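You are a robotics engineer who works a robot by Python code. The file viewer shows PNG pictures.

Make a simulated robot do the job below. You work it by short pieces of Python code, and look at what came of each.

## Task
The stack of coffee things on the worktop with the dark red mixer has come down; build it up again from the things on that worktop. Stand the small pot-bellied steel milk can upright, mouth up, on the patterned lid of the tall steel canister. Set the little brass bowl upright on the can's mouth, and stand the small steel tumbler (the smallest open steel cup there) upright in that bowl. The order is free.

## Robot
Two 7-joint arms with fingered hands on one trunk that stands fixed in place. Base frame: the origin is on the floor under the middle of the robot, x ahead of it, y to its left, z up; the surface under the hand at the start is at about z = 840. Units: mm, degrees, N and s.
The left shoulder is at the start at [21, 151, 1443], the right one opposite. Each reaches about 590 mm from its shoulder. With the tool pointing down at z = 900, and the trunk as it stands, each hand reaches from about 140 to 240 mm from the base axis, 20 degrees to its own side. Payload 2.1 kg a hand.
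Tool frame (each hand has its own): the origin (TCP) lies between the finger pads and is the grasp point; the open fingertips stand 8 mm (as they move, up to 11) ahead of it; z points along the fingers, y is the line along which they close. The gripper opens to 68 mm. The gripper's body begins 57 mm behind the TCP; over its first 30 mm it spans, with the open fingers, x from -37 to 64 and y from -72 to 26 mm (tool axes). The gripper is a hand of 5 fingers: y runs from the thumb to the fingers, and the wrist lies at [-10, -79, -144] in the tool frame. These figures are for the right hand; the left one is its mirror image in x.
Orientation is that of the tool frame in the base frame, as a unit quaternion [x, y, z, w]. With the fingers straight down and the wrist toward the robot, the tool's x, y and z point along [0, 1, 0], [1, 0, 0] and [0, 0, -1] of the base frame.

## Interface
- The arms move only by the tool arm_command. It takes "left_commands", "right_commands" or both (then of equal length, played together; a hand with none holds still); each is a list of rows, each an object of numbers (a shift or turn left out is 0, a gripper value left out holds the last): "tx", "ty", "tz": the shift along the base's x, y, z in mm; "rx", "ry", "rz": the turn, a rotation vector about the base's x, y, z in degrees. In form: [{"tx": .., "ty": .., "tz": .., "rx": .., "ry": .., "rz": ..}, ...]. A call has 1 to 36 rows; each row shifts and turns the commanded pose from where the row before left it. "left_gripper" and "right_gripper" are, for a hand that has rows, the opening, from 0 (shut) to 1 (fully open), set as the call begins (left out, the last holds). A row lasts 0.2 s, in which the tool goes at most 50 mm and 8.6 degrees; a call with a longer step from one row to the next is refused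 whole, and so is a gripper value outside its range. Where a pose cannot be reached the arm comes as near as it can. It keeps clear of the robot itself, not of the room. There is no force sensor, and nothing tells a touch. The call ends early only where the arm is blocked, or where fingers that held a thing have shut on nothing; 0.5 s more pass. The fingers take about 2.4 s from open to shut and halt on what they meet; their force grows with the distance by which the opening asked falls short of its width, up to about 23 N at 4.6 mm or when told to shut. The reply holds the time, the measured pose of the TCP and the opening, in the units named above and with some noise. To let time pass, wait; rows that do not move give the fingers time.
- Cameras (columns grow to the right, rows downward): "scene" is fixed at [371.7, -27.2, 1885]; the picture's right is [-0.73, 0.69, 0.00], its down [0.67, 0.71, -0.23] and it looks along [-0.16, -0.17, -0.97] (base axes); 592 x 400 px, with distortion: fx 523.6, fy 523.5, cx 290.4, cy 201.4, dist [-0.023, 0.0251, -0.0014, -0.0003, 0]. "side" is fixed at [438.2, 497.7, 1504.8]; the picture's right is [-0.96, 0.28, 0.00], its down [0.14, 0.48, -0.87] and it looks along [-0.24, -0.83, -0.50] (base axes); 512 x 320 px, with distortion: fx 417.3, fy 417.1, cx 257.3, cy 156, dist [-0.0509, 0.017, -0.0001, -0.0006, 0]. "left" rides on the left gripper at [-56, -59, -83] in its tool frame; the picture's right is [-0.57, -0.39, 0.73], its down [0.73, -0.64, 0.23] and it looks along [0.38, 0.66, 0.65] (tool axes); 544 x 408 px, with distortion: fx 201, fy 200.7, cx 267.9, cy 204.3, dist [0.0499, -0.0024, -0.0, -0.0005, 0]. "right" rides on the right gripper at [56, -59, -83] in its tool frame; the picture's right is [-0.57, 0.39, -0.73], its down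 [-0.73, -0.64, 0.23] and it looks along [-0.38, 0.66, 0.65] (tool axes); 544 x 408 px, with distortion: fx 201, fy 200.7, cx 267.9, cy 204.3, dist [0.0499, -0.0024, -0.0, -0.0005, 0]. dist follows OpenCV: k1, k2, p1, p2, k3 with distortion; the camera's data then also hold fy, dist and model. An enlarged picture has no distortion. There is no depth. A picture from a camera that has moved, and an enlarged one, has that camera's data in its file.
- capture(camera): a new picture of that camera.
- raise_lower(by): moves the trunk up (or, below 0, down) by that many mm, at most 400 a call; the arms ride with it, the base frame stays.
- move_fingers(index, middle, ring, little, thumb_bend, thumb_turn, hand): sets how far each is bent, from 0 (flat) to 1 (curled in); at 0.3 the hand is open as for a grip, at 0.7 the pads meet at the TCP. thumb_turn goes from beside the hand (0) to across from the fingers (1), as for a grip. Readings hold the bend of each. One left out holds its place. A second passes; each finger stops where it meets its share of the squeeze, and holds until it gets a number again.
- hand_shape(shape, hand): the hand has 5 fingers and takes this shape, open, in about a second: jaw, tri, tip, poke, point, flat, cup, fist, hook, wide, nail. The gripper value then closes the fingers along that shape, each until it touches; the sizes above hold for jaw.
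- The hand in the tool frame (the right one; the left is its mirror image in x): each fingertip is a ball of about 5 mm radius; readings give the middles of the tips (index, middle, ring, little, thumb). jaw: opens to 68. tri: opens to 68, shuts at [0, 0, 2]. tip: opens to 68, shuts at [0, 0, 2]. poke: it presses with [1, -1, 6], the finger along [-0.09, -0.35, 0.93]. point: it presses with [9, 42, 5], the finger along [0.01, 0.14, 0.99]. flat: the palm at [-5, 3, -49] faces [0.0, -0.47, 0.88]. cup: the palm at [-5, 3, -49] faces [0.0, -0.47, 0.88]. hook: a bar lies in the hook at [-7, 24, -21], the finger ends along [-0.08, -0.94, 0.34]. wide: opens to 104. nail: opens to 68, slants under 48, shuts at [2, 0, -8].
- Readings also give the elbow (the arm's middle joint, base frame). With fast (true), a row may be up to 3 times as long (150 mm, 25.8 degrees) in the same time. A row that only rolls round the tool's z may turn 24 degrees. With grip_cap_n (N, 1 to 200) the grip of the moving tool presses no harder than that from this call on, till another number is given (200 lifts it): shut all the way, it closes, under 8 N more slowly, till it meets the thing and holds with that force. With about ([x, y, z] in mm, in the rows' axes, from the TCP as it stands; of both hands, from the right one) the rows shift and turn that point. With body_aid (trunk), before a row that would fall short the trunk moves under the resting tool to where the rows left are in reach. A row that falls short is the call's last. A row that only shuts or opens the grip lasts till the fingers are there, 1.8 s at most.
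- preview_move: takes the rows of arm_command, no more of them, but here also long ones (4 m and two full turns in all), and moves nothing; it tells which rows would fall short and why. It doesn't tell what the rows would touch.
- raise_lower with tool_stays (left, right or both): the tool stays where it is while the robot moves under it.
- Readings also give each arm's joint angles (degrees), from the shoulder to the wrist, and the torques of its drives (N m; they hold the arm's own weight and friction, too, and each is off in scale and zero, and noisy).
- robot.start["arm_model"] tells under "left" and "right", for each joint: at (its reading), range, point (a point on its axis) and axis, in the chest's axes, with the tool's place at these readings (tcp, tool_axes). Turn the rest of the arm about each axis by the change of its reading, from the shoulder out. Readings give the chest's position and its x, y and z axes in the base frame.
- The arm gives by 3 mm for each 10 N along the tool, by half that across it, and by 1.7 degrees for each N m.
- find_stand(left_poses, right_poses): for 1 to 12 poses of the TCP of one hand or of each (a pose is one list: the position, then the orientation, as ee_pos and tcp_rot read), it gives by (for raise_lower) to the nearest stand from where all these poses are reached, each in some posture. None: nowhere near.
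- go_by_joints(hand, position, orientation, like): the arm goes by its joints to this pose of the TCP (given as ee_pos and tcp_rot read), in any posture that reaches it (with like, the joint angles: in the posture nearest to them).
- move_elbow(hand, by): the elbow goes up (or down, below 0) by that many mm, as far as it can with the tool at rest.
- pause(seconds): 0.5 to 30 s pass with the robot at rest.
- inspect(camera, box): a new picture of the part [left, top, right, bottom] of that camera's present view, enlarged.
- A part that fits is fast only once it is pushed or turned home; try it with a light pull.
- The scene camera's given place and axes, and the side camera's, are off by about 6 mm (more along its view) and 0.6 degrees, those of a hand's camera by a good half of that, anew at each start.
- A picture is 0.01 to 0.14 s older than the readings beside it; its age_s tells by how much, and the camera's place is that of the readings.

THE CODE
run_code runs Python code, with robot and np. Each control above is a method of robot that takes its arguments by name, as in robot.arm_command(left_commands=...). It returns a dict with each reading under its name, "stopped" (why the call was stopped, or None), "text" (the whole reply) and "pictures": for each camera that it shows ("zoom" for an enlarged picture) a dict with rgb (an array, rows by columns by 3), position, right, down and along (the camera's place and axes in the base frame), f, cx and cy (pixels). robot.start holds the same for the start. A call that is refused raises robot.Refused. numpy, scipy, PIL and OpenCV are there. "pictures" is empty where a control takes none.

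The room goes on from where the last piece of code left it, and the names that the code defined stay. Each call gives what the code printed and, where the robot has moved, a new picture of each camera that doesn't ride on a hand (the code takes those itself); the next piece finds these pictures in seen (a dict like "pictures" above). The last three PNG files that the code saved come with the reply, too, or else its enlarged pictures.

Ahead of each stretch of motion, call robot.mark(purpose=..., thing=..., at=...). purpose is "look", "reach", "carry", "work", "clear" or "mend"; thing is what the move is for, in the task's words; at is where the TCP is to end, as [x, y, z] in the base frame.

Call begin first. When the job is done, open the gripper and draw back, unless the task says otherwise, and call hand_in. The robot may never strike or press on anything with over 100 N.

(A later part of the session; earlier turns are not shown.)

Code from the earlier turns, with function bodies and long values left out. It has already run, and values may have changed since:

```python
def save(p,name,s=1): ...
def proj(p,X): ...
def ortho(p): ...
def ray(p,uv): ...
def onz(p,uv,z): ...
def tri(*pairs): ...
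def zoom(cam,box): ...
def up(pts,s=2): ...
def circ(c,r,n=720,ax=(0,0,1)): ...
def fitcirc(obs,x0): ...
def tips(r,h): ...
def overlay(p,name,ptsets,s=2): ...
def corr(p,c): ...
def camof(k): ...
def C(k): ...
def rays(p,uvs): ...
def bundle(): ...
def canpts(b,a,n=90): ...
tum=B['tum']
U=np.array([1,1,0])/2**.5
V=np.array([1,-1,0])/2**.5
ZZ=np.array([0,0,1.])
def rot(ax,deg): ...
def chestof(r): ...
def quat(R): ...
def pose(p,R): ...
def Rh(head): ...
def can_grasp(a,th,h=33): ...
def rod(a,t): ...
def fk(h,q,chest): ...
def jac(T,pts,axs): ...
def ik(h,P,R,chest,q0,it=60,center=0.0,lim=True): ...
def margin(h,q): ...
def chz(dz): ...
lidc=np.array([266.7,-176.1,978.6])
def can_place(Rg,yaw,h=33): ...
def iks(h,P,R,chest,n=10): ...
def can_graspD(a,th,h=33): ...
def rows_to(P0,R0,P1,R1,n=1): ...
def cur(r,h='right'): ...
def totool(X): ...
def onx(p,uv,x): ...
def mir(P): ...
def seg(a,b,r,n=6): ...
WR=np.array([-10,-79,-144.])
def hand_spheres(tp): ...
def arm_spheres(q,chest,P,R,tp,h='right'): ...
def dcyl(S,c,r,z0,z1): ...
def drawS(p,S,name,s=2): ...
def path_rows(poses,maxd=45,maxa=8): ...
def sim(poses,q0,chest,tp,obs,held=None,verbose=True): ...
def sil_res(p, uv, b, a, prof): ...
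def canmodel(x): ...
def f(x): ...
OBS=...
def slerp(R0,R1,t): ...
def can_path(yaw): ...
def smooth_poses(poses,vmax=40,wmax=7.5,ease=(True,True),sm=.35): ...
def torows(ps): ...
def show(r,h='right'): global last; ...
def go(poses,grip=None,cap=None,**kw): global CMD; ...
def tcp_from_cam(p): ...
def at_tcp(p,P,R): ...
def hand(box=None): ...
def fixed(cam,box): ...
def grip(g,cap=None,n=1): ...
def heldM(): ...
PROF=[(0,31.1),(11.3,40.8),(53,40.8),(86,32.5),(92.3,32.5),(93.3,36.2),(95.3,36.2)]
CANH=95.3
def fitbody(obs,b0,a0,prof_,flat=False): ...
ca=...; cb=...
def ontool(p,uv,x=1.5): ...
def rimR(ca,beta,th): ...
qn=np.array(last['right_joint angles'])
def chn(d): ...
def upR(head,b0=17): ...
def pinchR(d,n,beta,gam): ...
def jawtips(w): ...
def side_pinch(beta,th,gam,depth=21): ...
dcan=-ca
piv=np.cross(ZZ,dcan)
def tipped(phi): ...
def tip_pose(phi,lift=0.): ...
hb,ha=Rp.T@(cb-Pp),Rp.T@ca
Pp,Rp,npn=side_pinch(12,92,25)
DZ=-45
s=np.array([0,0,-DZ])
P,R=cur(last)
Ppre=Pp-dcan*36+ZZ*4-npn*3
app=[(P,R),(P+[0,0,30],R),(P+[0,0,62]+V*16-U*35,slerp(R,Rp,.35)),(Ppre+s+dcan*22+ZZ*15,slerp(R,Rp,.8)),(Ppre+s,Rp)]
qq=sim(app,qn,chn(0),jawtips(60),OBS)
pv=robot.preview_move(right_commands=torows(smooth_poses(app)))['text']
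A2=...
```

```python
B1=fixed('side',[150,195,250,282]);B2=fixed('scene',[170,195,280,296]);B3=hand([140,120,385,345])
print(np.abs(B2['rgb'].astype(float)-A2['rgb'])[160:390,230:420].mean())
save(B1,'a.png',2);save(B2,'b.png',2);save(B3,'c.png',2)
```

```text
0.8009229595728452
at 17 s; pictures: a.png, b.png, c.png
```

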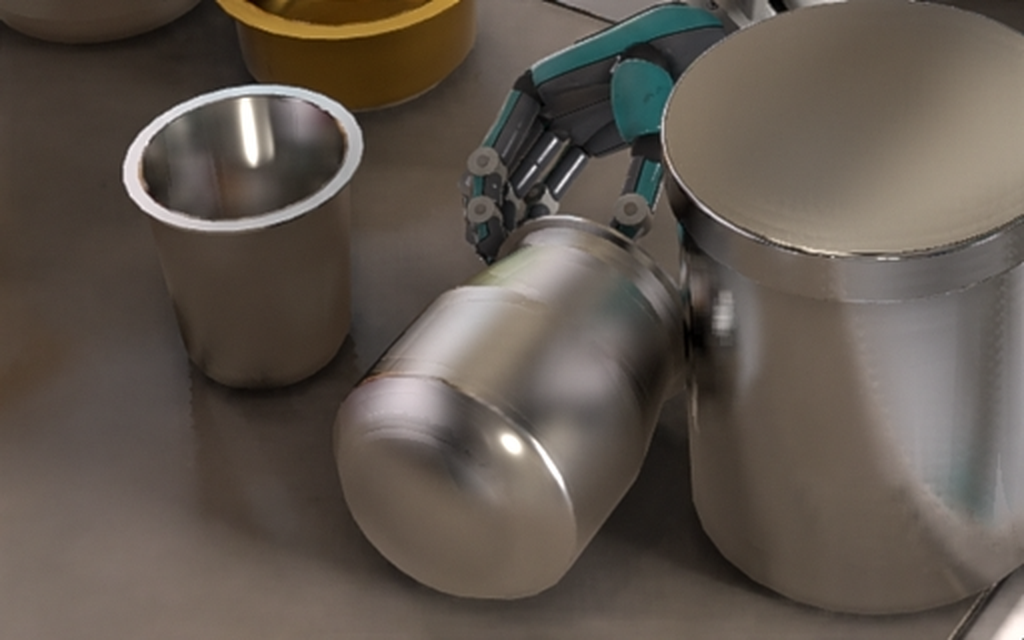

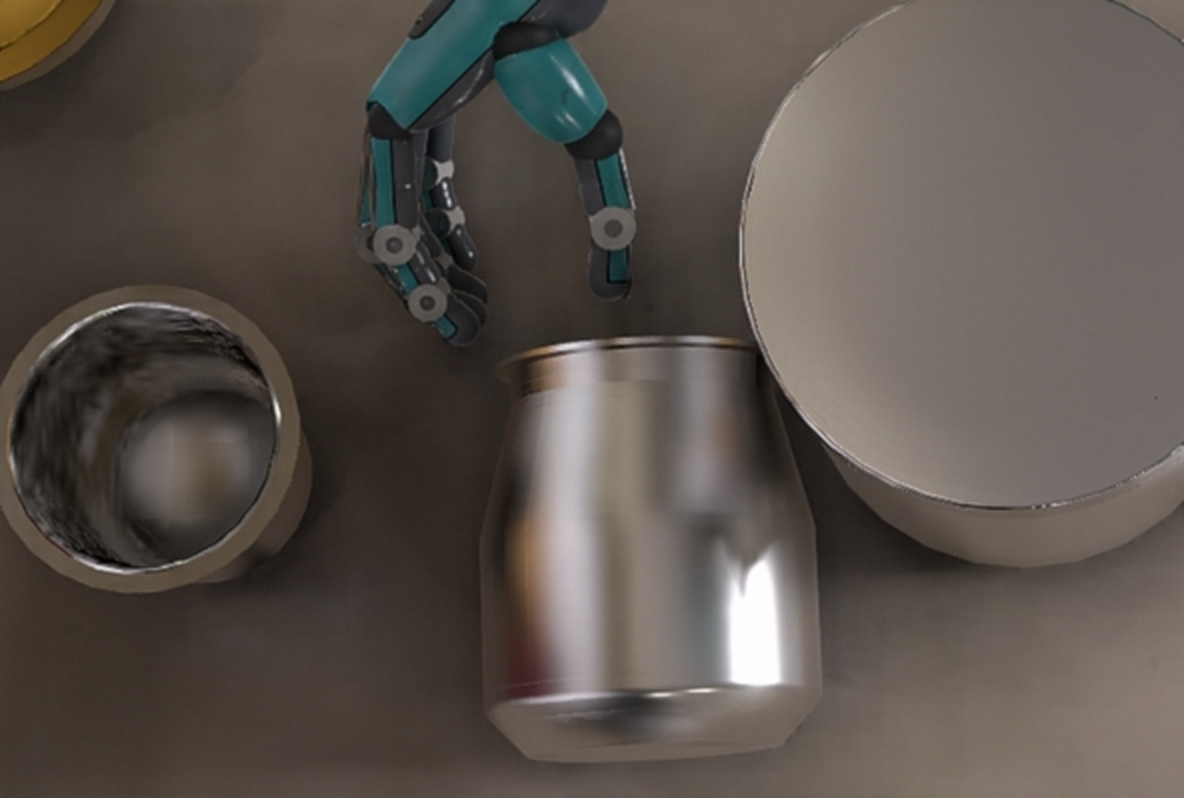

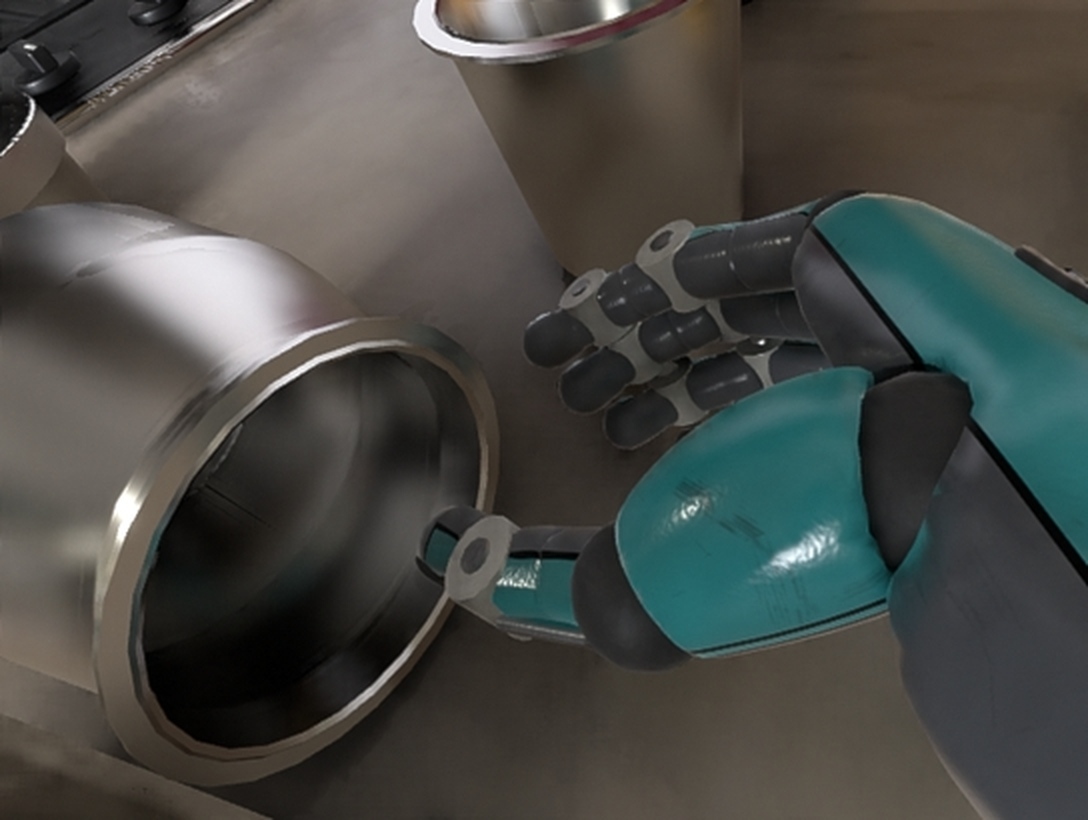

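```python
cb,ca=fitbody([(B1,up([(333,440),(350,510),(420,580),(500,599),(555,578),(605,525),(655,430),(355,390),(410,325),(510,238),(560,216),(630,238)])),
 (B2,up([(497,370),(511,400),(495,475),(480,580),(483,690),(505,735),(560,761),(660,759),(770,748),(803,720),(820,660),(817,540),(797,460),(600,338),(700,336)]))],cb,ca,PROF,flat=True)
print(cb,ca,np.degrees(np.arctan2(ca[1],ca[0])))
rimpts=up([(498,450),(470,350),(370,316),(215,375),(95,620),(130,755),(230,786),(360,720)]);inn=up([(480,450),(380,352),(250,412),(143,630),(230,748),(370,680)])
def onplane(p,uv,c,n): v=ray(p,uv);return p['position']+v*((c-p['position'])@n)/(v@n)
m=cb+ca*CANH
print([round(np.linalg.norm(onplane(B3,u,m,ca)-m),1) for u in rimpts],[round(np.linalg.norm(onplane(B3,u,m,ca)-m),1) for u in inn])
print('thumb',ontool(B2,up((595,135)),2.5),ontool(B2,up((612,228)),6),ontool(B2,up((610,280)),0),'index',ontool(B2,up((390,120)),8),ontool(B2,up((394,245)),11),ontool(B2,up((428,302)),10),ontool(B2,up((460,330)),4))
dcan=-ca;piv=np.cross(ZZ,dcan);cb[2]=878.7
Pp,Rp,npn=side_pinch(12,92,25)
def tip_pose(phi,lift=0.):
    Rw,T=tipped(phi);return T(Pp)+ZZ*lift,Rw@Rp
qn=np.array(last['right_joint angles'])
hb,ha=Rp.T@(cb-Pp),Rp.T@ca
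sim([cur(last),(Pp,Rp)],qn,chn(0),jawtips(27),OBS)
sim([(Pp,Rp),tip_pose(10),tip_pose(20),tip_pose(30),tip_pose(40),tip_pose(55)],qn,chn(0),jawtips(3),OBS)
```

```text
res [ 0.2 -0.2 -0.7  0.1 -1.2  0.8 -0.1 -0.9 -0.1 -0.3 -0.1  0.2 -0.1  0.4  0.1  0.4  0.1  0.3  0.2  0.  -0.1  0.2 -0.1  0.2  0.   0.  -0.2  0.   0. ]
[ 403.05 -159.17  877.92] [-0.64 -0.77  0.  ] -130.0300054938196
[np.float64(31.6), np.float64(34.7), np.float64(37.0), np.float64(40.8), np.float64(38.3), np.float64(36.8), np.float64(35.3), np.float64(33.0)] [np.float64(27.0), np.float64(31.3), np.float64(33.4), np.float64(32.7), np.float64(30.5), np.float64(26.3)]
thumb [  2.5 -26.2 -36.2] [  6.  -23.9 -13.3] [  0.  -18.3   0.4] index [  8.   19.8 -54.5] [ 11.   27.8 -24.9] [10.  24.4 -8.7] [ 4.  20.5  1.5]
0 [ 15.  16.  26.  54.  82. -52. -13.] err 0.0 elb [  97. -220. 1022.] {'canister': (22.7, 1.0, array([ 59., -65., -89.])), 'tum': (9.6, 1.0, array([  6.,  24., -23.])), 'top': (11.4, 1.0, array([-28.,  19.,  -9.]))}
0 [ 11.  18.  19.  69.  65. -49.   8.] err 0.0 elb [  86. -223. 1019.] {'canister': (19.5, 0.67, array([ 59., -65., -89.])), 'tum': (11.5, 1.0, array([  7.,  19., -39.])), 'top': (17.5, 0.33, array([-28.,   6.,  -9.]))}
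1 [ 12.  19.  13.  78.  47. -53.  26.] err 0.0 elb [  90. -224. 1021.] {'canister': (16.7, 1.0, array([  -2.,  -82., -104.])), 'tum': (9.5, 1.0, array([ -6.,  21., -40.])), 'top': (31.3, 0.33, array([-28.,   6.,  -9.]))}
2 [ 16.  18.   8.  82.  32. -61.  37.] err 0.0 elb [ 104. -221. 1024.] {'canister': (13.6, 0.67, array([ -6., -71., -90.])), 'tum': (10.4, 0.33, array([ -6.,  20., -34.])), 'top': (42.7, 0.33, array([-18.,   7.,   2.]))}
3 [ 22.  17.   2.  82.  20. -69.  43.] err 0.0 elb [ 124. -214. 1031.] {'canister': (15.8, 0.33, array([ -9., -71., -89.])), 'tum': (14.0, 0.33, array([-19.,  18., -35.]))}
4 [ 34.  14.  -8.  74.   6. -80.  48.] err 0.0 elb [ 162. -197. 1049.] {'canister': (28.2, 0.25, array([-11., -71., -89.])), 'tum': (20.6, 0.25, array([-30.,  15., -30.]))}
at 17 s; pictures: none, as the robot has not moved
```

```python
print('mid PIP',ontool(B2,up((376,243)),-3))
_old=hand_spheres
def hand_spheres(tp):
    S=_old(tp);tp=np.array(tp,float);ex=[]
    kn=np.array([[8,20,-54],[-5.6,22,-53],[-20,19,-53],[-31.6,13,-53.]])
    for k,t,(l1,l2) in zip(kn,tp[:4],[(30.6,27.6),(32,29),(30,27),(24,23)]):
        d=t-k;L=np.linalg.norm(d);nrm=np.cross(d/L,[1,0,0]);nrm*=np.sign(nrm[1])
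        m=k+d*.53+nrm*{30.6:8.5,32:12.5,30:9.5,24:6}[l1]
        ex+=seg(k,m,5.5)+seg(m,t,5.5)+[(*m,7)]
    return np.vstack([S,ex])
Pp0=Pp.copy();Pp=Pp0-npn*1.0
sim([cur(last),(Pp,Rp)],qn,chn(0),jawtips(18),OBS)
for sh,yw in [(0,0),(4,0),(6,5),(8,8)]:
    def tip_pose(phi,lift=0.):
        Rw,T=tipped(phi);f=min(phi/20,1);return T(Pp)+ZZ*lift-V*sh*f,rot(ZZ,yw*f+1e-9)@Rw@Rp
    print(sh,yw)
    held=(canpts(cb,ca,24)-Pp)@Rp
    sim([(Pp,Rp),tip_pose(10),tip_pose(20),tip_pose(30),tip_pose(45)],qn,chn(0),jawtips(3),{k:OBS[k] for k in('canister','tum')},held)
```

```text
mid PIP [ -3.   35.4 -24. ]
0 [ 15.  16.  26.  55.  82. -52. -13.] err 0.0 elb [  96. -220. 1021.] {'canister': (21.8, 1.0, array([ 59., -65., -89.])), 'tum': (5.5, 1.0, array([ -6.,  30., -21.])), 'top': (12.0, 1.0, array([-28.,  14.,  -9.]))}
0 0
0 [ 11.  18.  19.  70.  65. -49.   9.] err 0.0 elb [  85. -223. 1019.] {'canister': (-2.5, 0.33, array([-12., -72.,  -1.])), 'tum': (8.1, 1.0, array([ -6.,  26., -19.]))}
1 [ 12.  19.  13.  79.  47. -53.  26.] err 0.0 elb [  89. -224. 1020.] {'canister': (-0.6, 0.33, array([-12., -72.,  -1.])), 'tum': (7.8, 0.33, array([ -6.,  26., -19.]))}
2 [ 16.  18.   8.  83.  32. -61.  37.] err 0.0 elb [ 103. -220. 1024.] {'canister': (3.1, 0.33, array([-20., -70.,   2.])), 'tum': (7.9, 0.33, array([ -6.,  24., -33.]))}
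3 [ 26.  16.  -2.  81.  15. -73.  45.] err 0.0 elb [ 135. -209. 1035.] {'canister': (8.9, 0.25, array([-20., -70.,   2.])), 'tum': (12.4, 0.25, array([ -6.,  26., -19.]))}
4 0
0 [ 11.  17.  19.  71.  65. -49.   9.] err 0.0 elb [  83. -222. 1018.] {'canister': (-3.4, 1.0, array([-12., -72.,  -1.])), 'tum': (9.6, 0.33, array([ -6.,  26., -19.]))}
1 [ 11.  18.  13.  80.  46. -53.  27.] err 0.0 elb [  85. -222. 1019.] {'canister': (-3.1, 0.33, array([-12., -72.,  -1.])), 'tum': (10.5, 0.33, array([ -6.,  26., -19.]))}
2 [ 15.  18.   8.  84.  31. -61.  37.] err 0.0 elb [ 100. -218. 1022.] {'canister': (-0.4, 0.33, array([-20., -70.,   2.])), 'tum': (11.9, 0.33, array([ -6.,  24., -33.]))}
3 [ 25.  16.  -1.  82.  14. -74.  45.] err 0.0 elb [ 133. -208. 1033.] {'canister': (5.7, 0.25, array([-20., -70.,   2.])), 'tum': (16.2, 0.25, array([ -6.,  26., -19.]))}
6 5
0 [ 12.  18.  18.  69.  67. -51.   6.] err 0.0 elb [  87. -225. 1020.] {'canister': (-4.1, 1.0, array([-12., -72.,  -1.])), 'tum': (9.7, 0.33, array([ -6.,  26., -19.]))}
1 [ 13.  20.  12.  77.  52. -55.  20.] err 0.0 elb [  90. -229. 1023.] {'canister': (-4.2, 0.33, array([-12., -72.,  -1.])), 'tum': (11.0, 0.33, array([ -6.,  26., -19.]))}
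2 [ 16.  20.   6.  82.  37. -61.  32.] err 0.0 elb [ 102. -227. 1026.] {'canister': (-1.7, 0.5, array([-20., -70.,   2.])), 'tum': (12.6, 0.5, array([ -6.,  24., -33.]))}
3 [ 25.  18.  -3.  82.  19. -73.  42.] err 0.0 elb [ 133. -216. 1036.] {'canister': (2.8, 0.25, array([-20., -70.,   2.])), 'tum': (16.5, 0.25, array([-19.,  21., -34.]))}
8 8
0 [ 12.  19.  18.  68.  68. -52.   4.] err 0.0 elb [  89. -227. 1021.] {'canister': (-4.8, 1.0, array([-12., -72.,  -1.])), 'tum': (9.8, 0.33, array([ -6.,  26., -19.]))}
1 [ 14.  21.  12.  75.  55. -56.  17.] err 0.0 elb [  93. -232. 1025.] {'canister': (-5.6, 1.0, array([-12., -72.,  -1.])), 'tum': (11.3, 0.67, array([ -6.,  24., -40.]))}
2 [ 17.  21.   6.  81.  40. -62.  29.] err 0.0 elb [ 104. -230. 1028.] {'canister': (-4.3, 0.33, array([-12., -72.,  -1.])), 'tum': (13.0, 0.33, array([ -6.,  24., -40.]))}
3 [ 25.  20.  -4.  81.  22. -73.  39.] err 0.0 elb [ 133. -220. 1037.] {'canister': (0.9, 0.25, array([-20., -70.,   2.])), 'tum': (17.1, 0.25, array([-19.,  21., -34.]))}
at 17 s; pictures: none, as the robot has not moved
```

```python
P,R=cur(last);CMD=(P,R)
dd=(Pp-P)@dcan;print(dd,(Pp-P)@npn)
r=go([(Pp-dcan*(dd-6)+ZZ*2,Rp),(Pp,Rp)],grip=18/104,vmax=11)
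if r['stopped'] is None and np.linalg.norm(cur(r)[0]-Pp)<2.5:
    r=grip(0.0)
M=[canpts(cb,ca),circ(lidc,60.4,120),circ(tum[:3],tum[3],90),tips(last,'right')]
B1=fixed('side',[150,195,250,282]);B2=fixed('scene',[170,195,280,296]);B3=hand([140,120,385,385])
overlay(B1,'a.png',M);overlay(B2,'b.png',M);overlay(B3,'c.png',M)
```

```text
35.95225447156189 8.902509007750176
6 rows
t 18.6 stopped None pos [381.6, -240.2, 880.9] w 17.3 q [13.9, 16.2, 26.1, 56.8, 81.7, -52.7, -11.3] elb [91.0, -221.2, 1020.8] chest [13.4, 0.2, 1218.5]
  tips [[4.2, 13.9, 2.2], [-6.2, 13.3, 2.7], [-17.8, 13.7, 0.0], [-28.3, 15.2, -8.5], [0.4, -14.8, 1.7]] bend [0.6, 0.59, 0.59, 0.59, 0.6, 1.0] tq [3.51, 2.14, 0.27, 1.49, 0.24, 0.07, -0.04]
  vs cmd [ 1.3 -1.   1. ] [ 0.2 -0.1  0.4]
t 20.3 stopped None pos [381.6, -240.3, 880.6] w 0.0 q [13.9, 16.2, 26.2, 56.8, 81.7, -52.7, -11.4] elb [91.0, -221.2, 1020.8] chest [13.5, 0.1, 1218.4]
  tips [[2.9, 4.0, 1.3], [-6.9, 2.1, 3.0], [-17.9, -1.6, 0.5], [-28.4, 0.1, -8.2], [-0.2, -3.0, 2.2]] bend [0.7, 0.71, 0.72, 0.72, 0.7, 1.0] tq [3.2, 2.64, 0.43, 2.13, 0.36, -0.04, 0.08]
  vs cmd [ 1.3 -1.1  0.7] [ 0.1 -0.   0.4]
at 20 s; pictures: scene, side, a.png, b.png, c.png
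```

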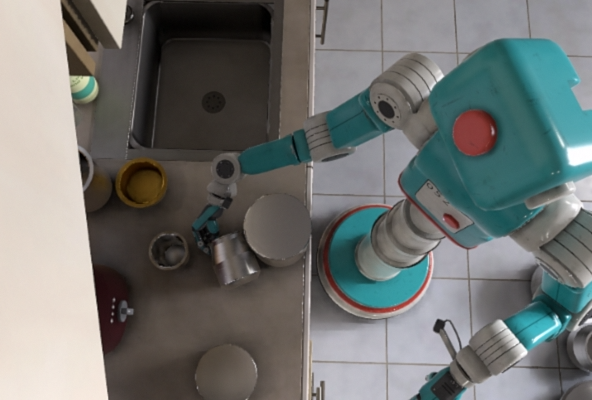

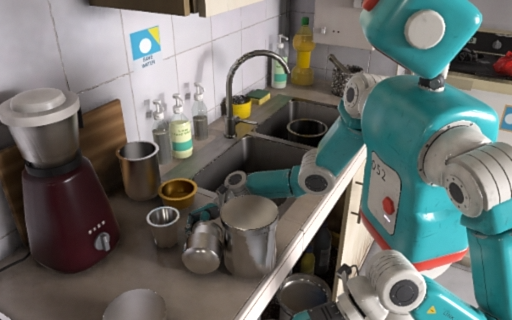

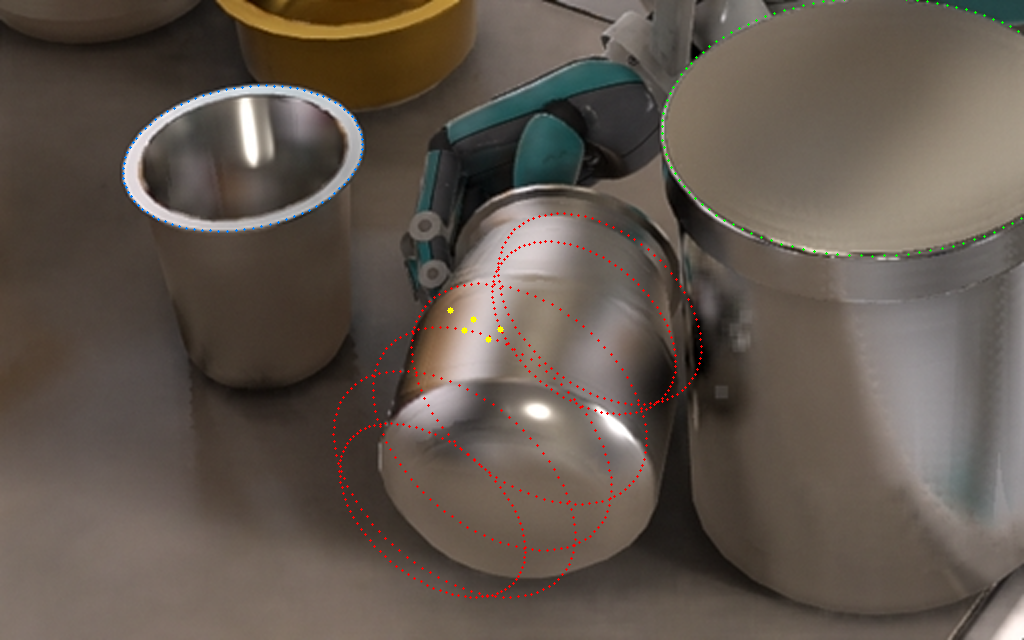

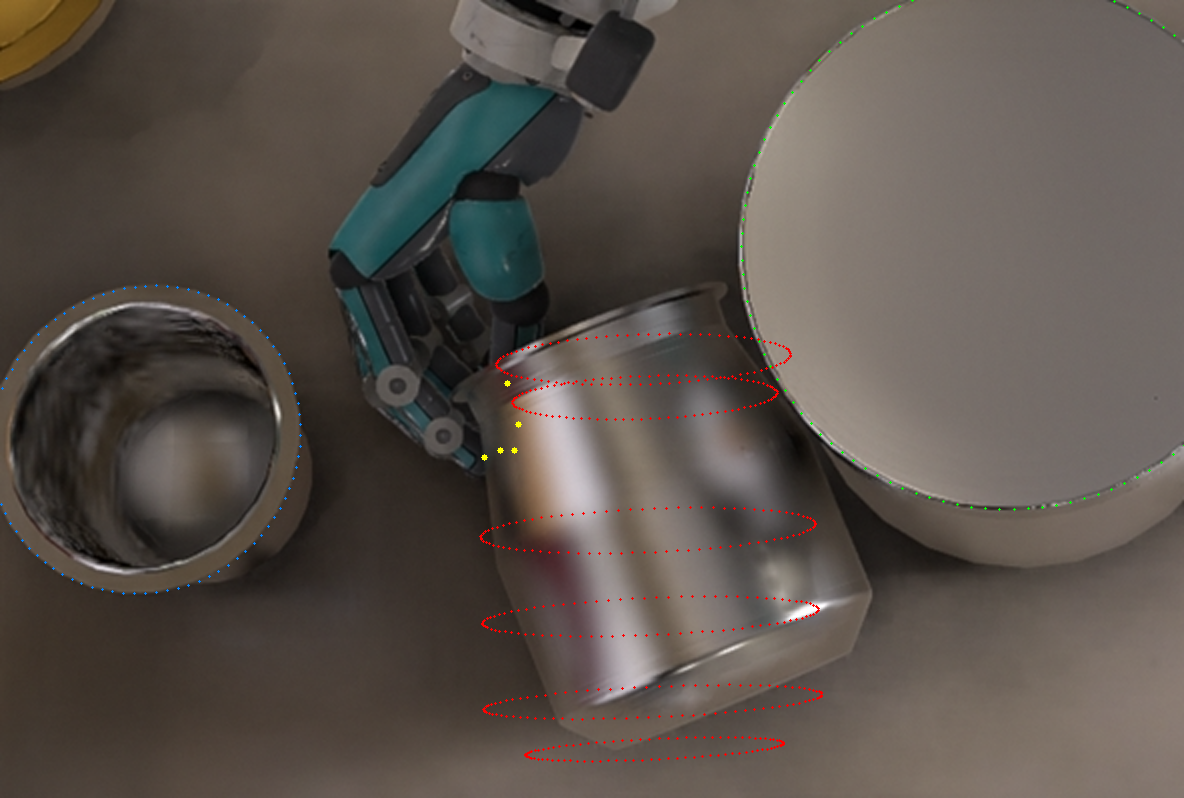

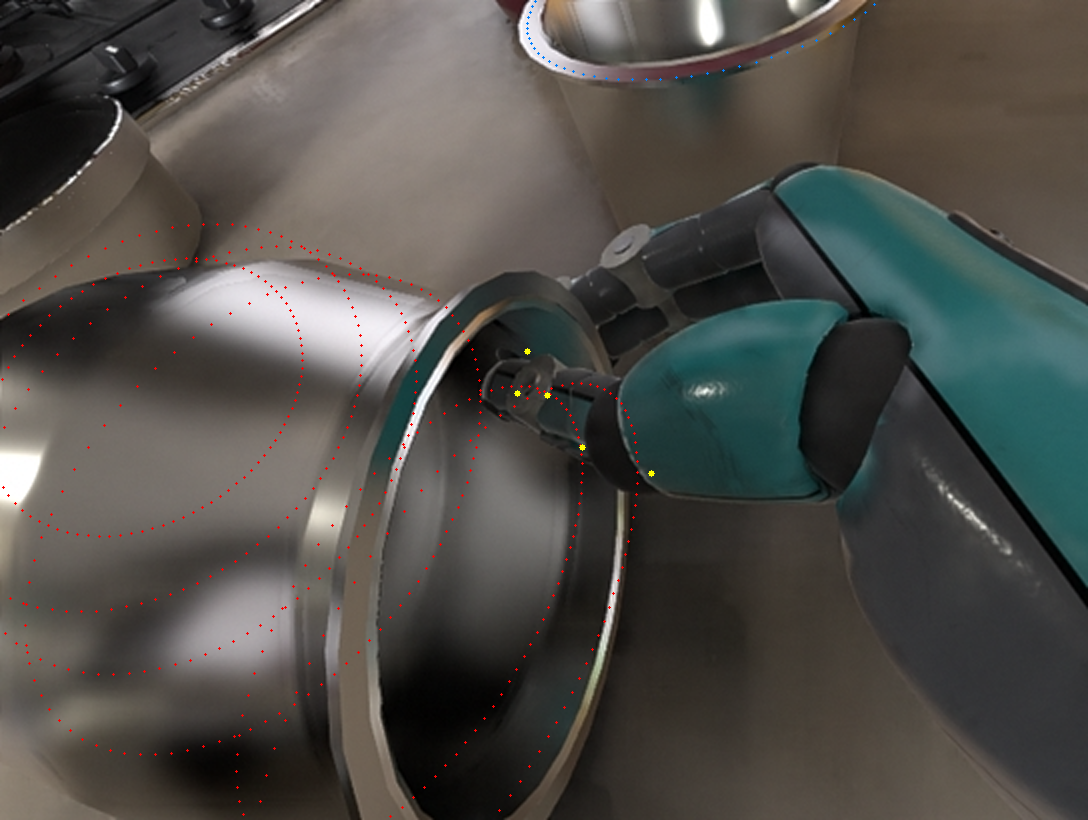

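```python
a0=rot(ZZ,20)@ca;b0=cb+ca*80-a0*80+[0,0,4]
cb,ca=fitbody([(B1,up([(378,455),(400,510),(450,556),(525,577),(600,560),(650,515),(670,420),(410,355),(480,206),(550,185),(630,210)])),
 (B2,up([(453,396),(490,510),(525,640),(585,738),(730,705),(860,625),(845,520),(727,290),(690,286),(600,313),(500,359)]))],b0,a0,PROF)
print(cb,ca,np.degrees(np.arctan2(ca[1],ca[0])),'lowest',canpts(cb,ca)[:,2].min())
P,R=cur(last);hb,ha=R.T@(cb-P),R.T@ca;print(hb,ha)
for t in tips(last,'right'):
    h=(t-cb)@ca;print(round(h,1),round(np.linalg.norm(t-cb-h*ca),1),round(np.interp(h,[53,86],[40.8,32.5]),1))
overlay(B1,'a.png',heldM());overlay(B2,'b.png',heldM());overlay(B3,'c.png',heldM())
```

```text
res [-0.1 -0.3 -0.6 -0.4  0.  -0.2 -0.5 -1.1  0.1 -0.2 -1.4 -0.4 -0.2  0.3  0.5 -0.3 -0.2  0.6 -0.4 -0.3  0.2 -0.3  0.  -0. ]
[ 381.28 -154.76  879.21] [-0.35 -0.93  0.08] -110.36658867801287 lowest 839.4540402370437
[ 24.63 -40.88  71.  ] [-0.31  0.13 -0.94]
78.3 34.7 34.4
79.6 33.7 34.1
84.9 33.5 32.8
96.6 37.9 32.5
77.5 27.8 34.6
at 20 s; pictures: a.png, b.png, c.png
```

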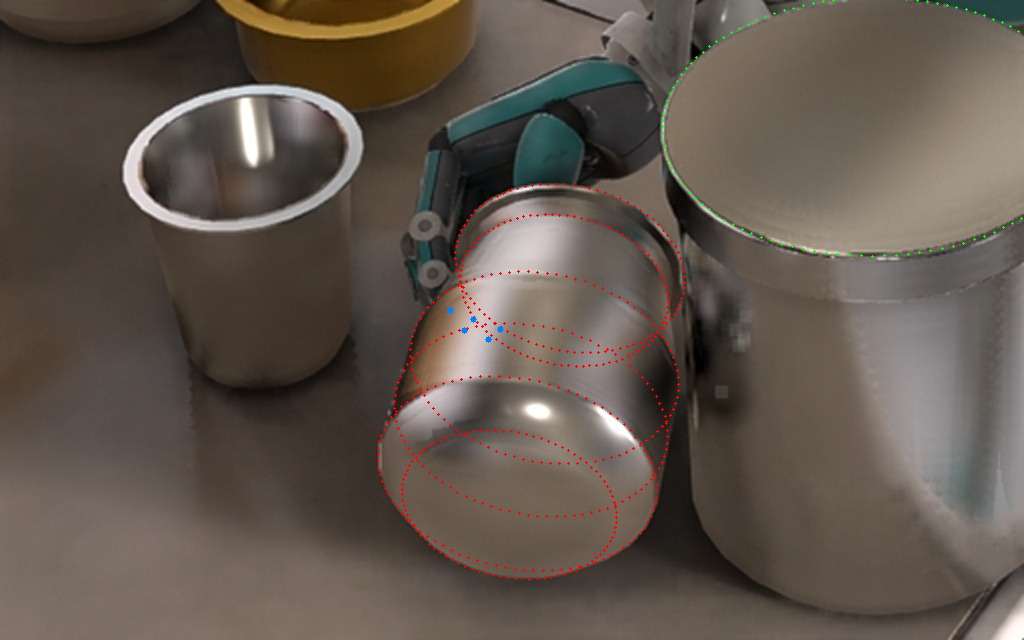

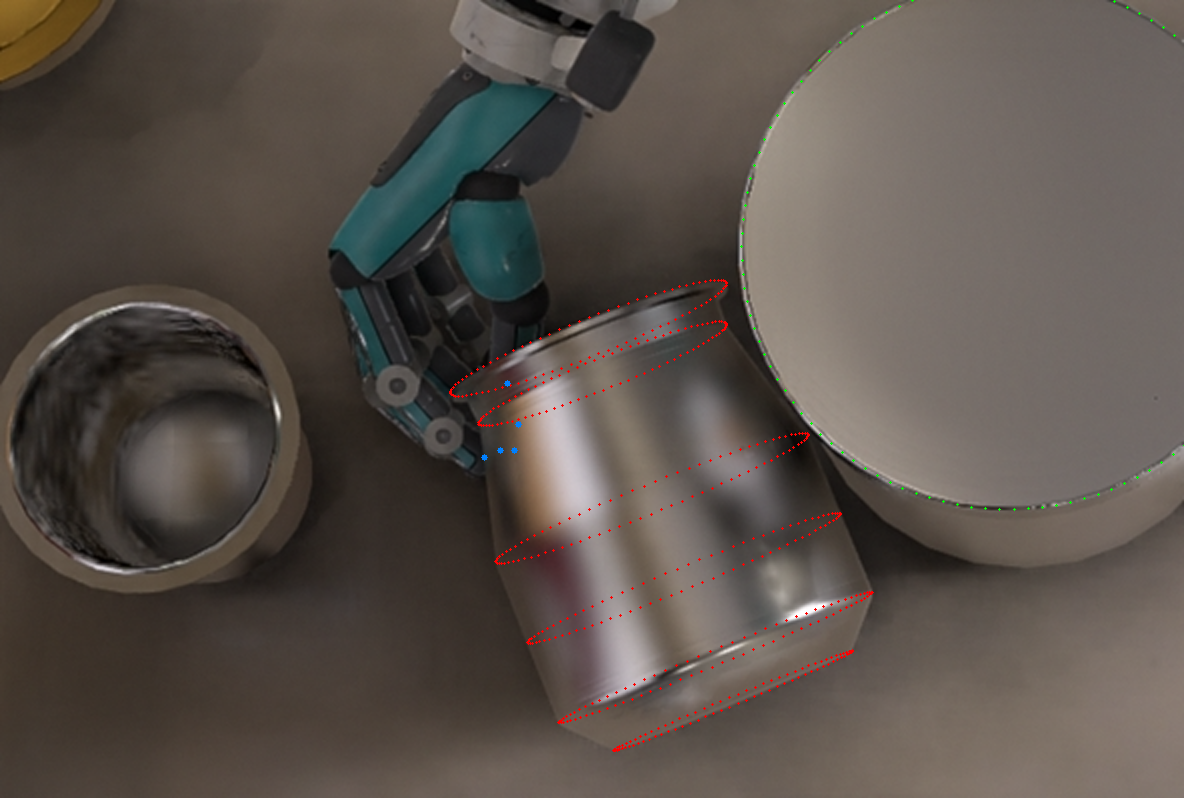

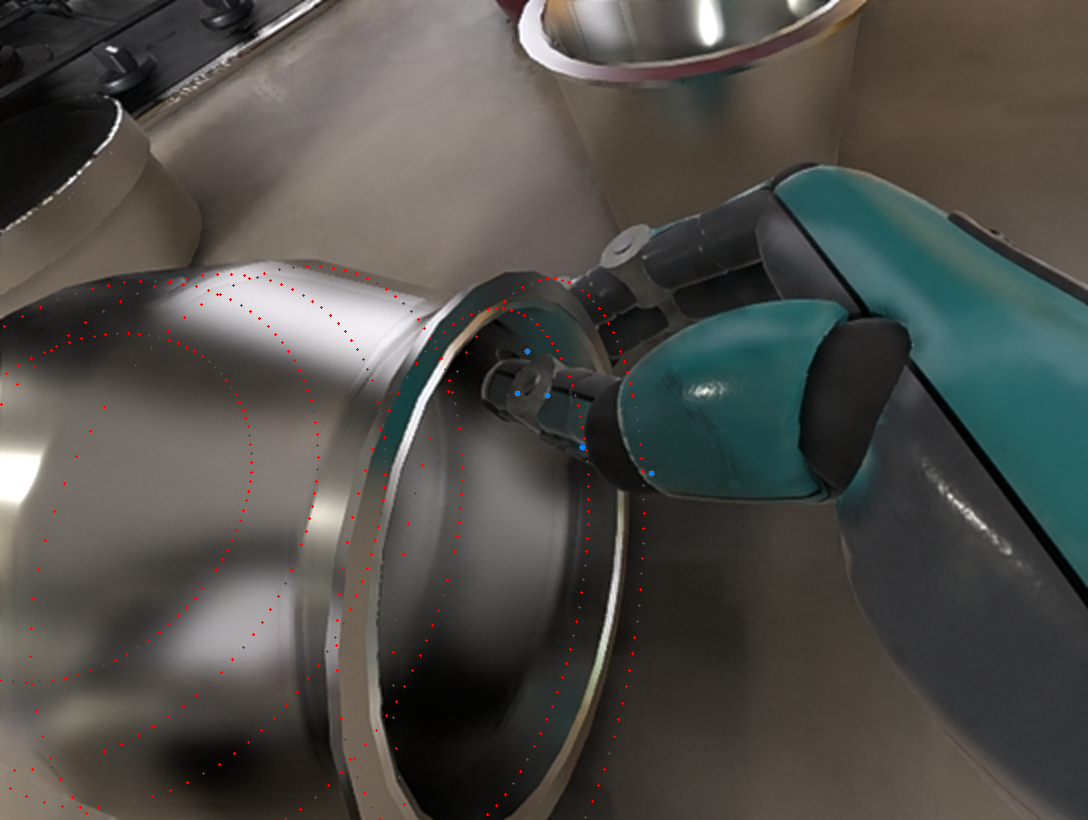

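```python
def upright(R,ha):
    a=R@ha;ax=np.cross(a,ZZ);return rot(ax,np.degrees(np.arctan2(np.linalg.norm(ax),a@ZZ)))@R
P,R=cur(last);qn=np.array(last['right_joint angles'])
held=canpts(hb,ha,36)
Ru=upright(R,ha);print('heading of y',np.degrees(np.arctan2(Ru[1,1],Ru[0,1])),'wrist',Ru@(WR-hb))
def tp_(t,dxy,lift,Rend):
    Rt=slerp(R,Rend,t);z=839.5-(held@Rt.T)[:,2].min()+lift
    return np.r_[(P+dxy)[:2],z],Rt
for yaw in [0,15]:
    R2=rot(ZZ,yaw+1e-9)@Ru;P2=lidc-R2@hb
    seq=[(P,R),tp_(.12,U*8,0,R2),tp_(.25,U*18,0,R2),tp_(.4,U*28,0,R2),tp_(.55,U*36,8,R2),tp_(.8,U*36,90,R2),tp_(.95,U*25-V*10,160,R2),(P2+[0,0,22],R2),(P2,R2),(P2+[0,0,45],R2)]
    print(yaw,robot.preview_move(right_commands=path_rows(seq,200,20))['text'].split('\n')[0])
    sim(seq,qn,chn(0),last['right_fingertips'],{k:OBS[k] for k in('canister','tum','mixer')},held)
```

```text
heading of y -28.094294252422014 wrist [-42.08  62.41 207.87]
0 every row is in reach
0 [ 11.  17.  20.  70.  67. -48.   3.] err 0.0 elb [  85. -221. 1018.] {'canister': (0.7, 0.33, array([  1., -74.,  18.])), 'tum': (8.3, 1.0, array([ -6.,  23., -19.]))}
1 [ 11.  17.  15.  80.  47. -49.  19.] err 0.0 elb [  84. -219. 1017.] {'canister': (5.8, 0.33, array([  1., -74.,  18.])), 'tum': (7.6, 0.67, array([ -6.,  23., -19.]))}
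2 [ 13.  16.  10.  87.  27. -55.  29.] err 0.0 elb [  93. -212. 1017.] {'canister': (6.2, 1.0, array([ -4., -71., -90.])), 'tum': (8.1, 0.33, array([ -6.,  23., -19.]))}
3 [ 17.  14.   4.  92.  10. -65.  35.] err 0.0 elb [ 108. -204. 1020.] {'canister': (9.9, 0.33, array([ -5., -71., -90.])), 'tum': (15.0, 0.33, array([-19.,  17., -21.]))}
4 [ 31.  16.  -8. 102.  -5. -95.  33.] err 0.0 elb [ 153. -207. 1045.] {'canister': (17.1, 0.83, array([ -5., -72.,  20.])), 'tum': (38.0, 0.17, array([-28.,   0.,  -8.]))}
5 [  43.   18.  -16.  107.  -11. -114.   25.] err 0.0 elb [ 185. -211. 1075.] {'canister': (11.0, 0.6, array([  2., -75.,  62.]))}
6 [  24.  -11.   -6.  138.  -51. -115.  -11.] err 0.0 elb [ 132. -106. 1028.] {'canister': (21.3, 0.43, array([ -5., -42.,  81.]))}
7 [  18.  -10.   -6.  138.  -49. -110.   -7.] err 0.0 elb [ 111. -106. 1018.] {'canister': (-0.0, 1.0, array([ 25., -72.,  67.]))}
8 [  30.  -16.   -4.  138.  -58. -115.  -20.] err 0.0 elb [ 150.  -86. 1044.] {'canister': (11.2, 0.25, array([ 25., -72.,  67.]))}
15 every row is in reach
0 [ 12.  17.  20.  68.  69. -49.  -0.] err 0.0 elb [  87. -222. 1019.] {'canister': (0.3, 0.33, array([  1., -74.,  18.])), 'tum': (7.9, 1.0, array([ -6.,  23., -19.]))}
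1 [ 11.  18.  15.  78.  53. -49.  12.] err 0.0 elb [  85. -222. 1018.] {'canister': (4.3, 0.33, array([  1., -74.,  18.])), 'tum': (7.1, 0.67, array([ -6.,  23., -33.]))}
2 [ 13.  18.  10.  85.  35. -53.  20.] err 0.0 elb [  92. -219. 1019.] {'canister': (9.3, 0.33, array([  1., -74.,  18.])), 'tum': (8.0, 0.33, array([ -6.,  23., -19.]))}
3 [ 16.  17.   4.  91.  19. -61.  25.] err 0.0 elb [ 103. -215. 1022.] {'canister': (12.1, 0.33, array([ -1., -70., -90.])), 'tum': (14.6, 0.33, array([-19.,  17., -21.]))}
4 [ 28.  21.  -7. 106.   5. -88.  25.] err 0.0 elb [ 142. -225. 1044.] {'canister': (14.3, 0.83, array([  1., -74.,  18.])), 'tum': (35.3, 0.17, array([-28.,   0.,  -8.]))}
5 [  40.   24.  -14.  113.    2. -107.   18.] err 0.0 elb [ 172. -232. 1072.] {'canister': (8.6, 0.4, array([ 14., -79.,  57.]))}
6 [  22.   -9.   -4.  143.  -37. -115.  -19.] err 0.1 elb [ 127. -114. 1023.] {'canister': (21.3, 0.43, array([ -4., -48.,  80.]))}
7 [  16.   -9.   -4.  143.  -35. -109.  -16.] err 0.0 elb [ 104. -114. 1013.] {'canister': (-0.0, 1.0, array([ 25., -72.,  67.]))}
8 [  29.  -17.    0.  143.  -46. -115.  -31.] err 0.0 elb [ 147.  -83. 1043.] {'canister': (11.2, 0.25, array([ 25., -72.,  67.]))}
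at 20 s; pictures: scene, side
```

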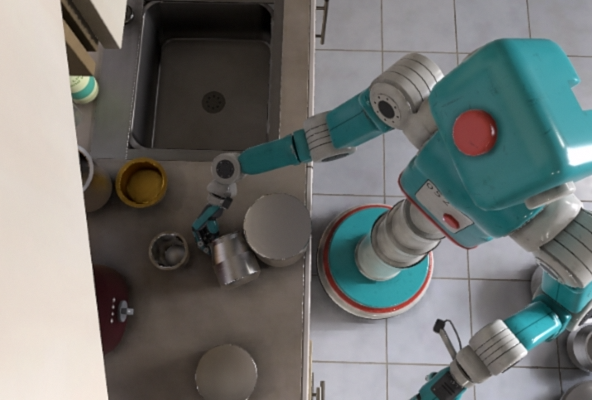

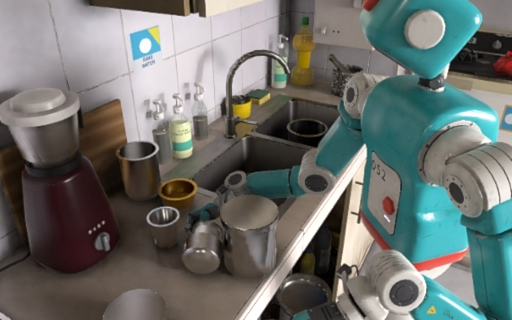

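```python
for yaw in [-40,-20,0,20,40,60,80,100,120]:
    R2=rot(ZZ,yaw+1e-9)@Ru;P2=lidc-R2@hb
    for q,m,pts in iks('right',P2+[0,0,20],R2,chn(0),10)[:3]: print(yaw,q.round(),round(m),pts[3].round(),pts[5].round())
R2=rot(ZZ,15)@Ru;P2=lidc-R2@hb
CMD=(P,R)
robot.mark(purpose='carry',thing='small pot-bellied steel milk can',at=[float(x) for x in P2])
r=go([tp_(.12,U*8+V*1,0,R2),tp_(.25,U*18,0,R2),tp_(.4,U*29,0,R2),tp_(.55,U*38,6,R2),tp_(.68,U*42,25,R2)],vmax=16,wmax=6)
B1=fixed('side',[140,170,260,285]);B2=fixed('scene',[170,205,280,306]);B3=hand([140,120,385,385])
overlay(B1,'a.png',heldM());overlay(B2,'b.png',heldM());overlay(B3,'c.png',heldM())
```

```text
-40 [ 124.   37. -131.  122.   88. -106.  138.] 9 [ 198. -263. 1301.] [ 275. -101. 1206.]
-40 [  31.  -22.    1.  122.  -84. -113.    9.] 1 [ 148.  -67. 1051.] [ 274. -101. 1206.]
-40 [  31.  -21.    0.  122.   96.  114. -171.] 1 [ 149.  -69. 1050.] [ 275. -101. 1206.]
-20 [ 124.   41. -129.  130. -106.  104.  -54.] 11 [ 191. -275. 1298.] [ 248. -103. 1206.]
-20 [  26.  -19.   -3.  130.  -71. -110.   -3.] 4 [ 136.  -75. 1039.] [ 248. -103. 1206.]
-20 [-50. 144.  43. 130.  77. -97. 128.] 3 [ 190. -262. 1318.] [ 248. -103. 1206.]
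0 [ 118.   49. -122.  138.   58. -104.  109.] 6 [ 180. -300. 1274.] [ 224. -114. 1206.]
0 [-47. 140.  41. 138.  63. -91. 116.] 6 [ 178. -276. 1319.] [ 224. -114. 1206.]
0 [  23.  -17.   -3.  138.  -55. -109.  -16.] 6 [ 126.  -83. 1031.] [ 224. -114. 1206.]
100 [ 37.  87. -38. 138.  89. -42. -29.] 6 [  62. -365. 1208.] [ 212. -229. 1206.]
100 [ 10.  57.   5. 138.  81. -74. -32.] 6 [  70. -333. 1106.] [ 212. -229. 1206.]
100 [-15.  99.  10. 138.  93. -30. -29.] 6 [  66. -363. 1247.] [ 212. -229. 1206.]
120 [ 52.  85. -52. 130. -66.  50. 116.] 14 [  70. -364. 1206.] [ 234. -244. 1206.]
120 [ 14.  63.  -1. 130. 100. -74. -55.] 14 [  75. -343. 1126.] [ 234. -244. 1206.]
120 [-24. 101.  18. 130. -53.  38. 106.] 14 [  74. -361. 1251.] [ 234. -244. 1206.]
12 rows
t 23.2 stopped None pos [411.5, -209.8, 948.7] w 0.0 q [19.0, 16.8, -1.2, 97.4, 8.2, -70.2, 26.2] elb [113.3, -212.0, 1025.3] chest [13.2, -0.4, 1218.0]
  tips [[4.1, 4.5, 1.9], [-6.4, 2.3, 1.5], [-16.6, -3.9, -0.6], [-28.4, 0.1, -8.2], [1.0, -1.9, 2.4]] bend [0.7, 0.71, 0.73, 0.72, 0.7, 1.0] tq [3.84, 1.98, 1.03, 2.22, 0.09, 0.32, 0.08]
  vs cmd [ 0.2  0.8 -0.1] [ 0.  -0.2 -0. ]
at 23 s; pictures: scene, side, a.png, b.png, c.png
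```

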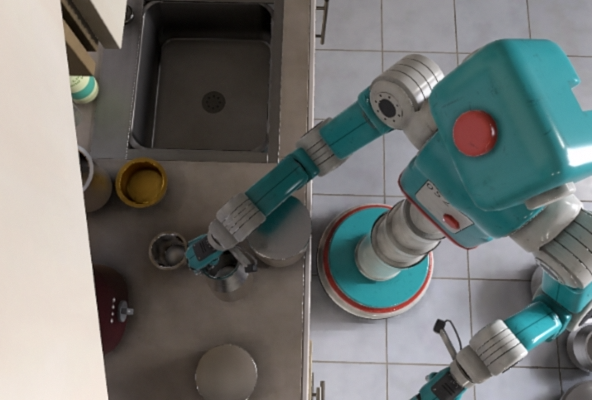

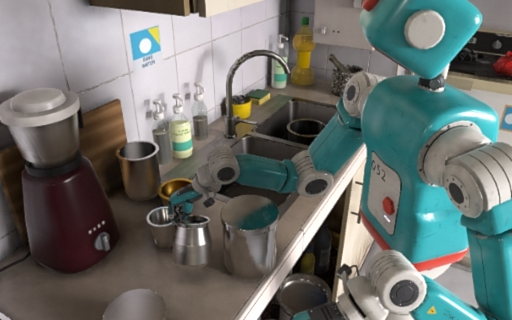

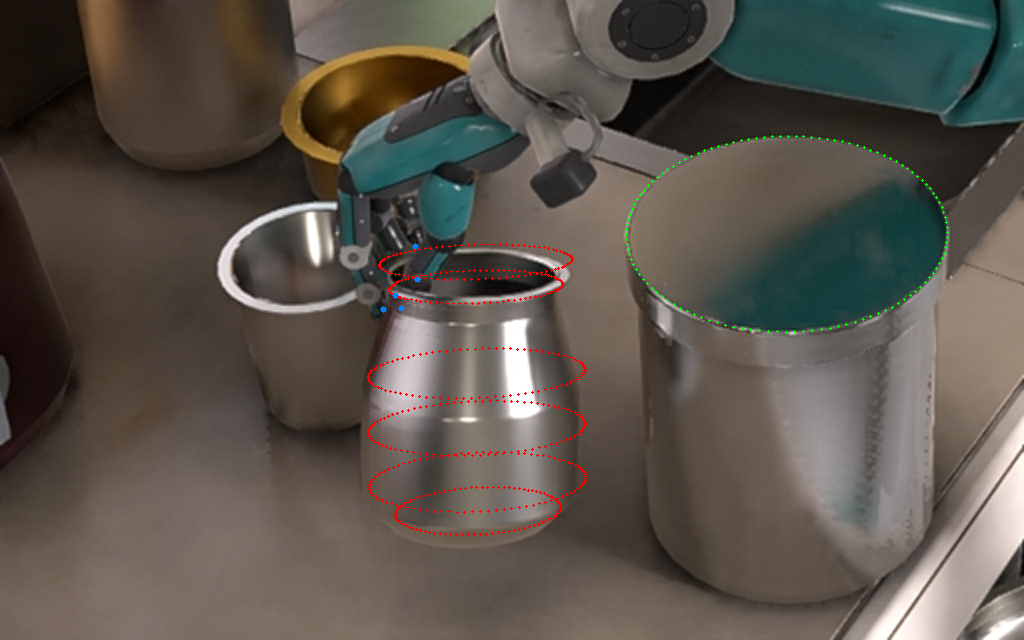

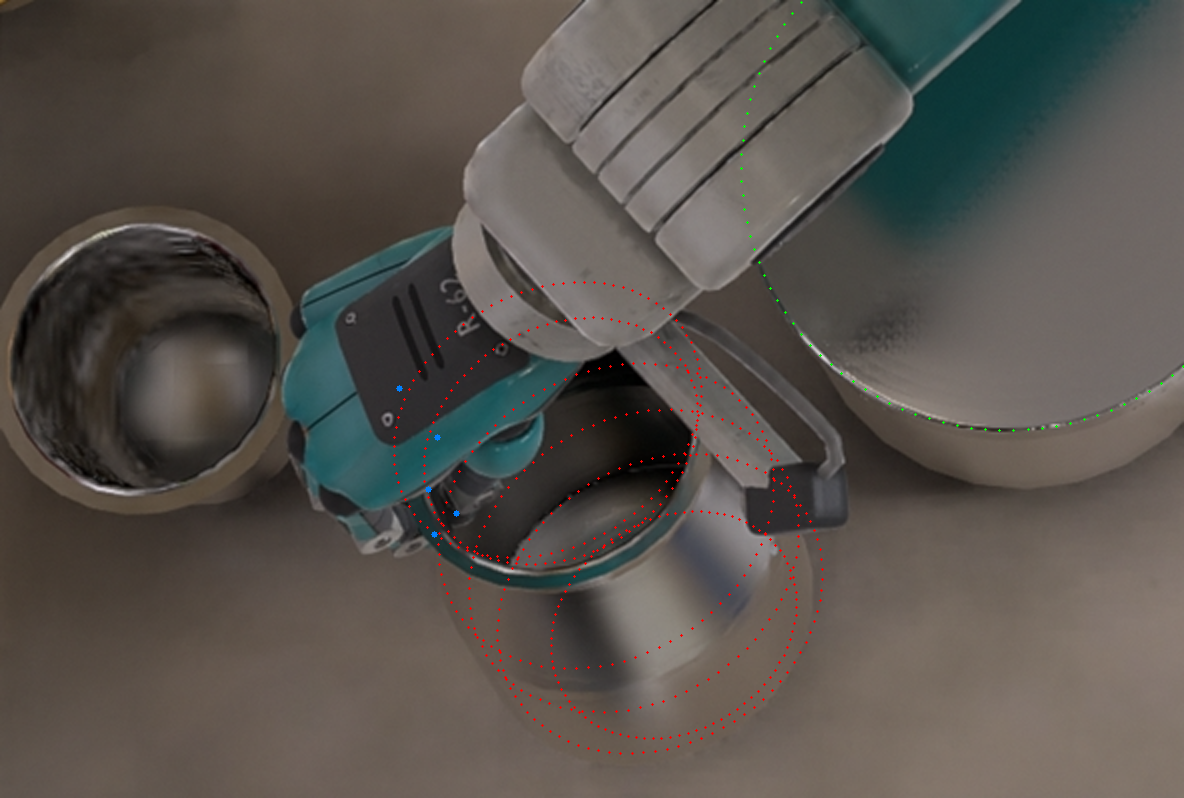

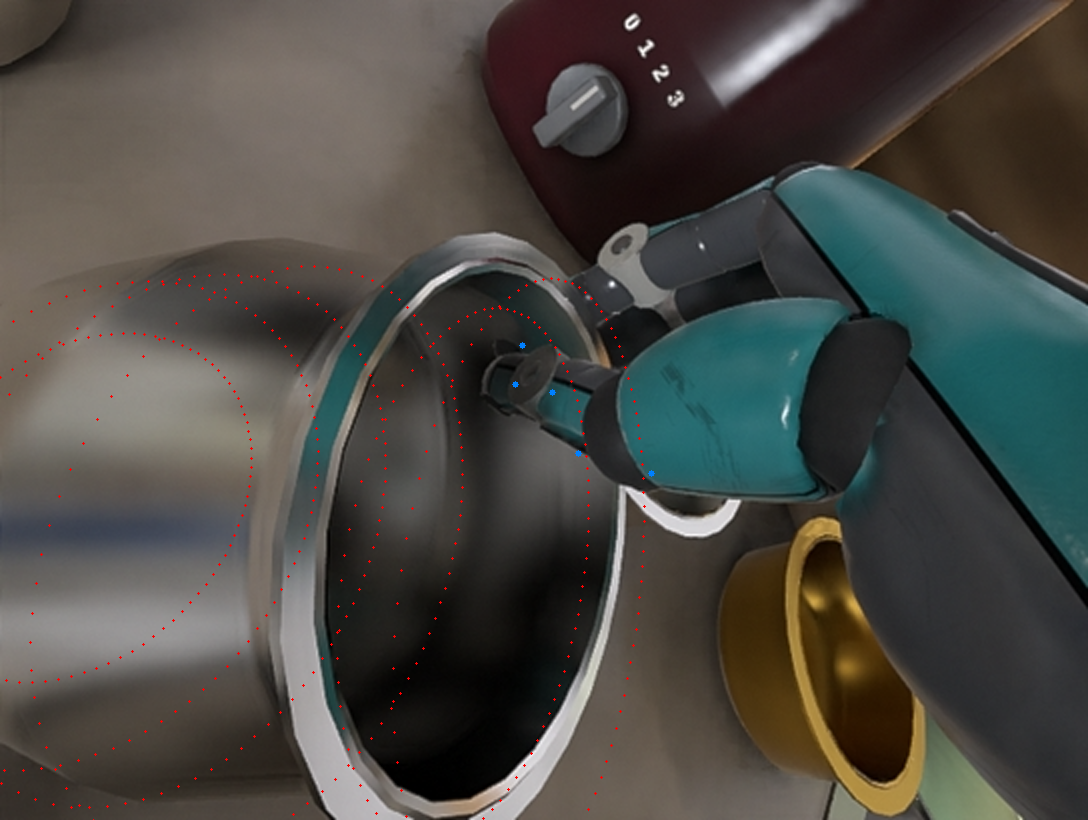

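```python
P,R=cur(last)
def report(cb,ca):
    global hb,ha
    P,R=cur(last);hb,ha=R.T@(cb-P),R.T@ca;print('base',cb,'axis',ca,'tilt',np.degrees(np.arccos(ca[2])).round(1),'in tool',hb,ha)
    for t in tips(last,'right'):
        h=(t-cb)@ca;print('  ',round(h,1),round(np.linalg.norm(t-cb-h*ca),1),end='')
    print()
o1=(B1,up([(361,440),(366,365),(385,527),(470,549),(560,520),(579,450),(570,350),(570,273),(500,248)]))
o2=(B2,up([(440,580),(485,680),(550,748),(630,768),(720,745),(795,675),(814,600)]))
o3=(B3,up([(45,283),(260,238),(420,252),(490,233),(560,270),(625,530),(590,690),(520,800),(150,800),(40,768)]))
b0,a0=P+R@hb,R@ha
report(*fitbody([o3],b0,a0,PROF))
report(*fitbody([o1,o2],b0,a0,PROF))
report(*fitbody([o1,o2,o3],b0,a0,PROF))
overlay(B1,'a.png',heldM());overlay(B3,'c.png',heldM())
```

```text
res [ 0.1  0.3  0.1 -0.8 -0.1  1.3  0.4 -1.1 -0.3  0.6 -0.  -0. ]
base [ 395.32 -162.56  874.6 ] axis [-0.09 -0.4   0.91] tilt 24.2 in tool [ 26.97 -39.11  75.67] [-0.26  0.15 -0.95]
   82.8 31.8   85.6 31.8   89.3 31.4   100.2 40.1   82.2 26.0
res [-0.1  0.3  0.6 -0.5  2.   0.5 -0.6  0.3  0.3 -0.1  0.8 -0.1 -0.3 -0.1  0.5 -0.3  0.  -0. ]
base [ 395.84 -166.    874.91] axis [-0.13 -0.34  0.93] tilt 21.2 in tool [ 23.98 -37.41  75.06] [-0.21  0.09 -0.97]
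   79.1 35.3   81.5 35.6   85.1 35.3   95.4 44.6   78.7 29.6
res [-0.7 -0.2 -0.5 -1.   1.8  0.9  0.3  1.5  1.6 -0.4  0.3 -0.9 -1.3 -0.9 -0.1 -0.6  1.   0.8 -0.2  0.2 -0.  -0.2 -0.9 -3.1 -2.1 -0.2  0.  -0. ]
base [ 396.19 -164.49  874.73] axis [-0.13 -0.36  0.92] tilt 22.5 in tool [ 25.48 -37.62  75.46] [-0.23  0.1  -0.97]
   80.5 34.1   83.1 34.3   86.8 33.9   97.4 43.0   80.1 28.3
at 23 s; pictures: a.png, c.png
```

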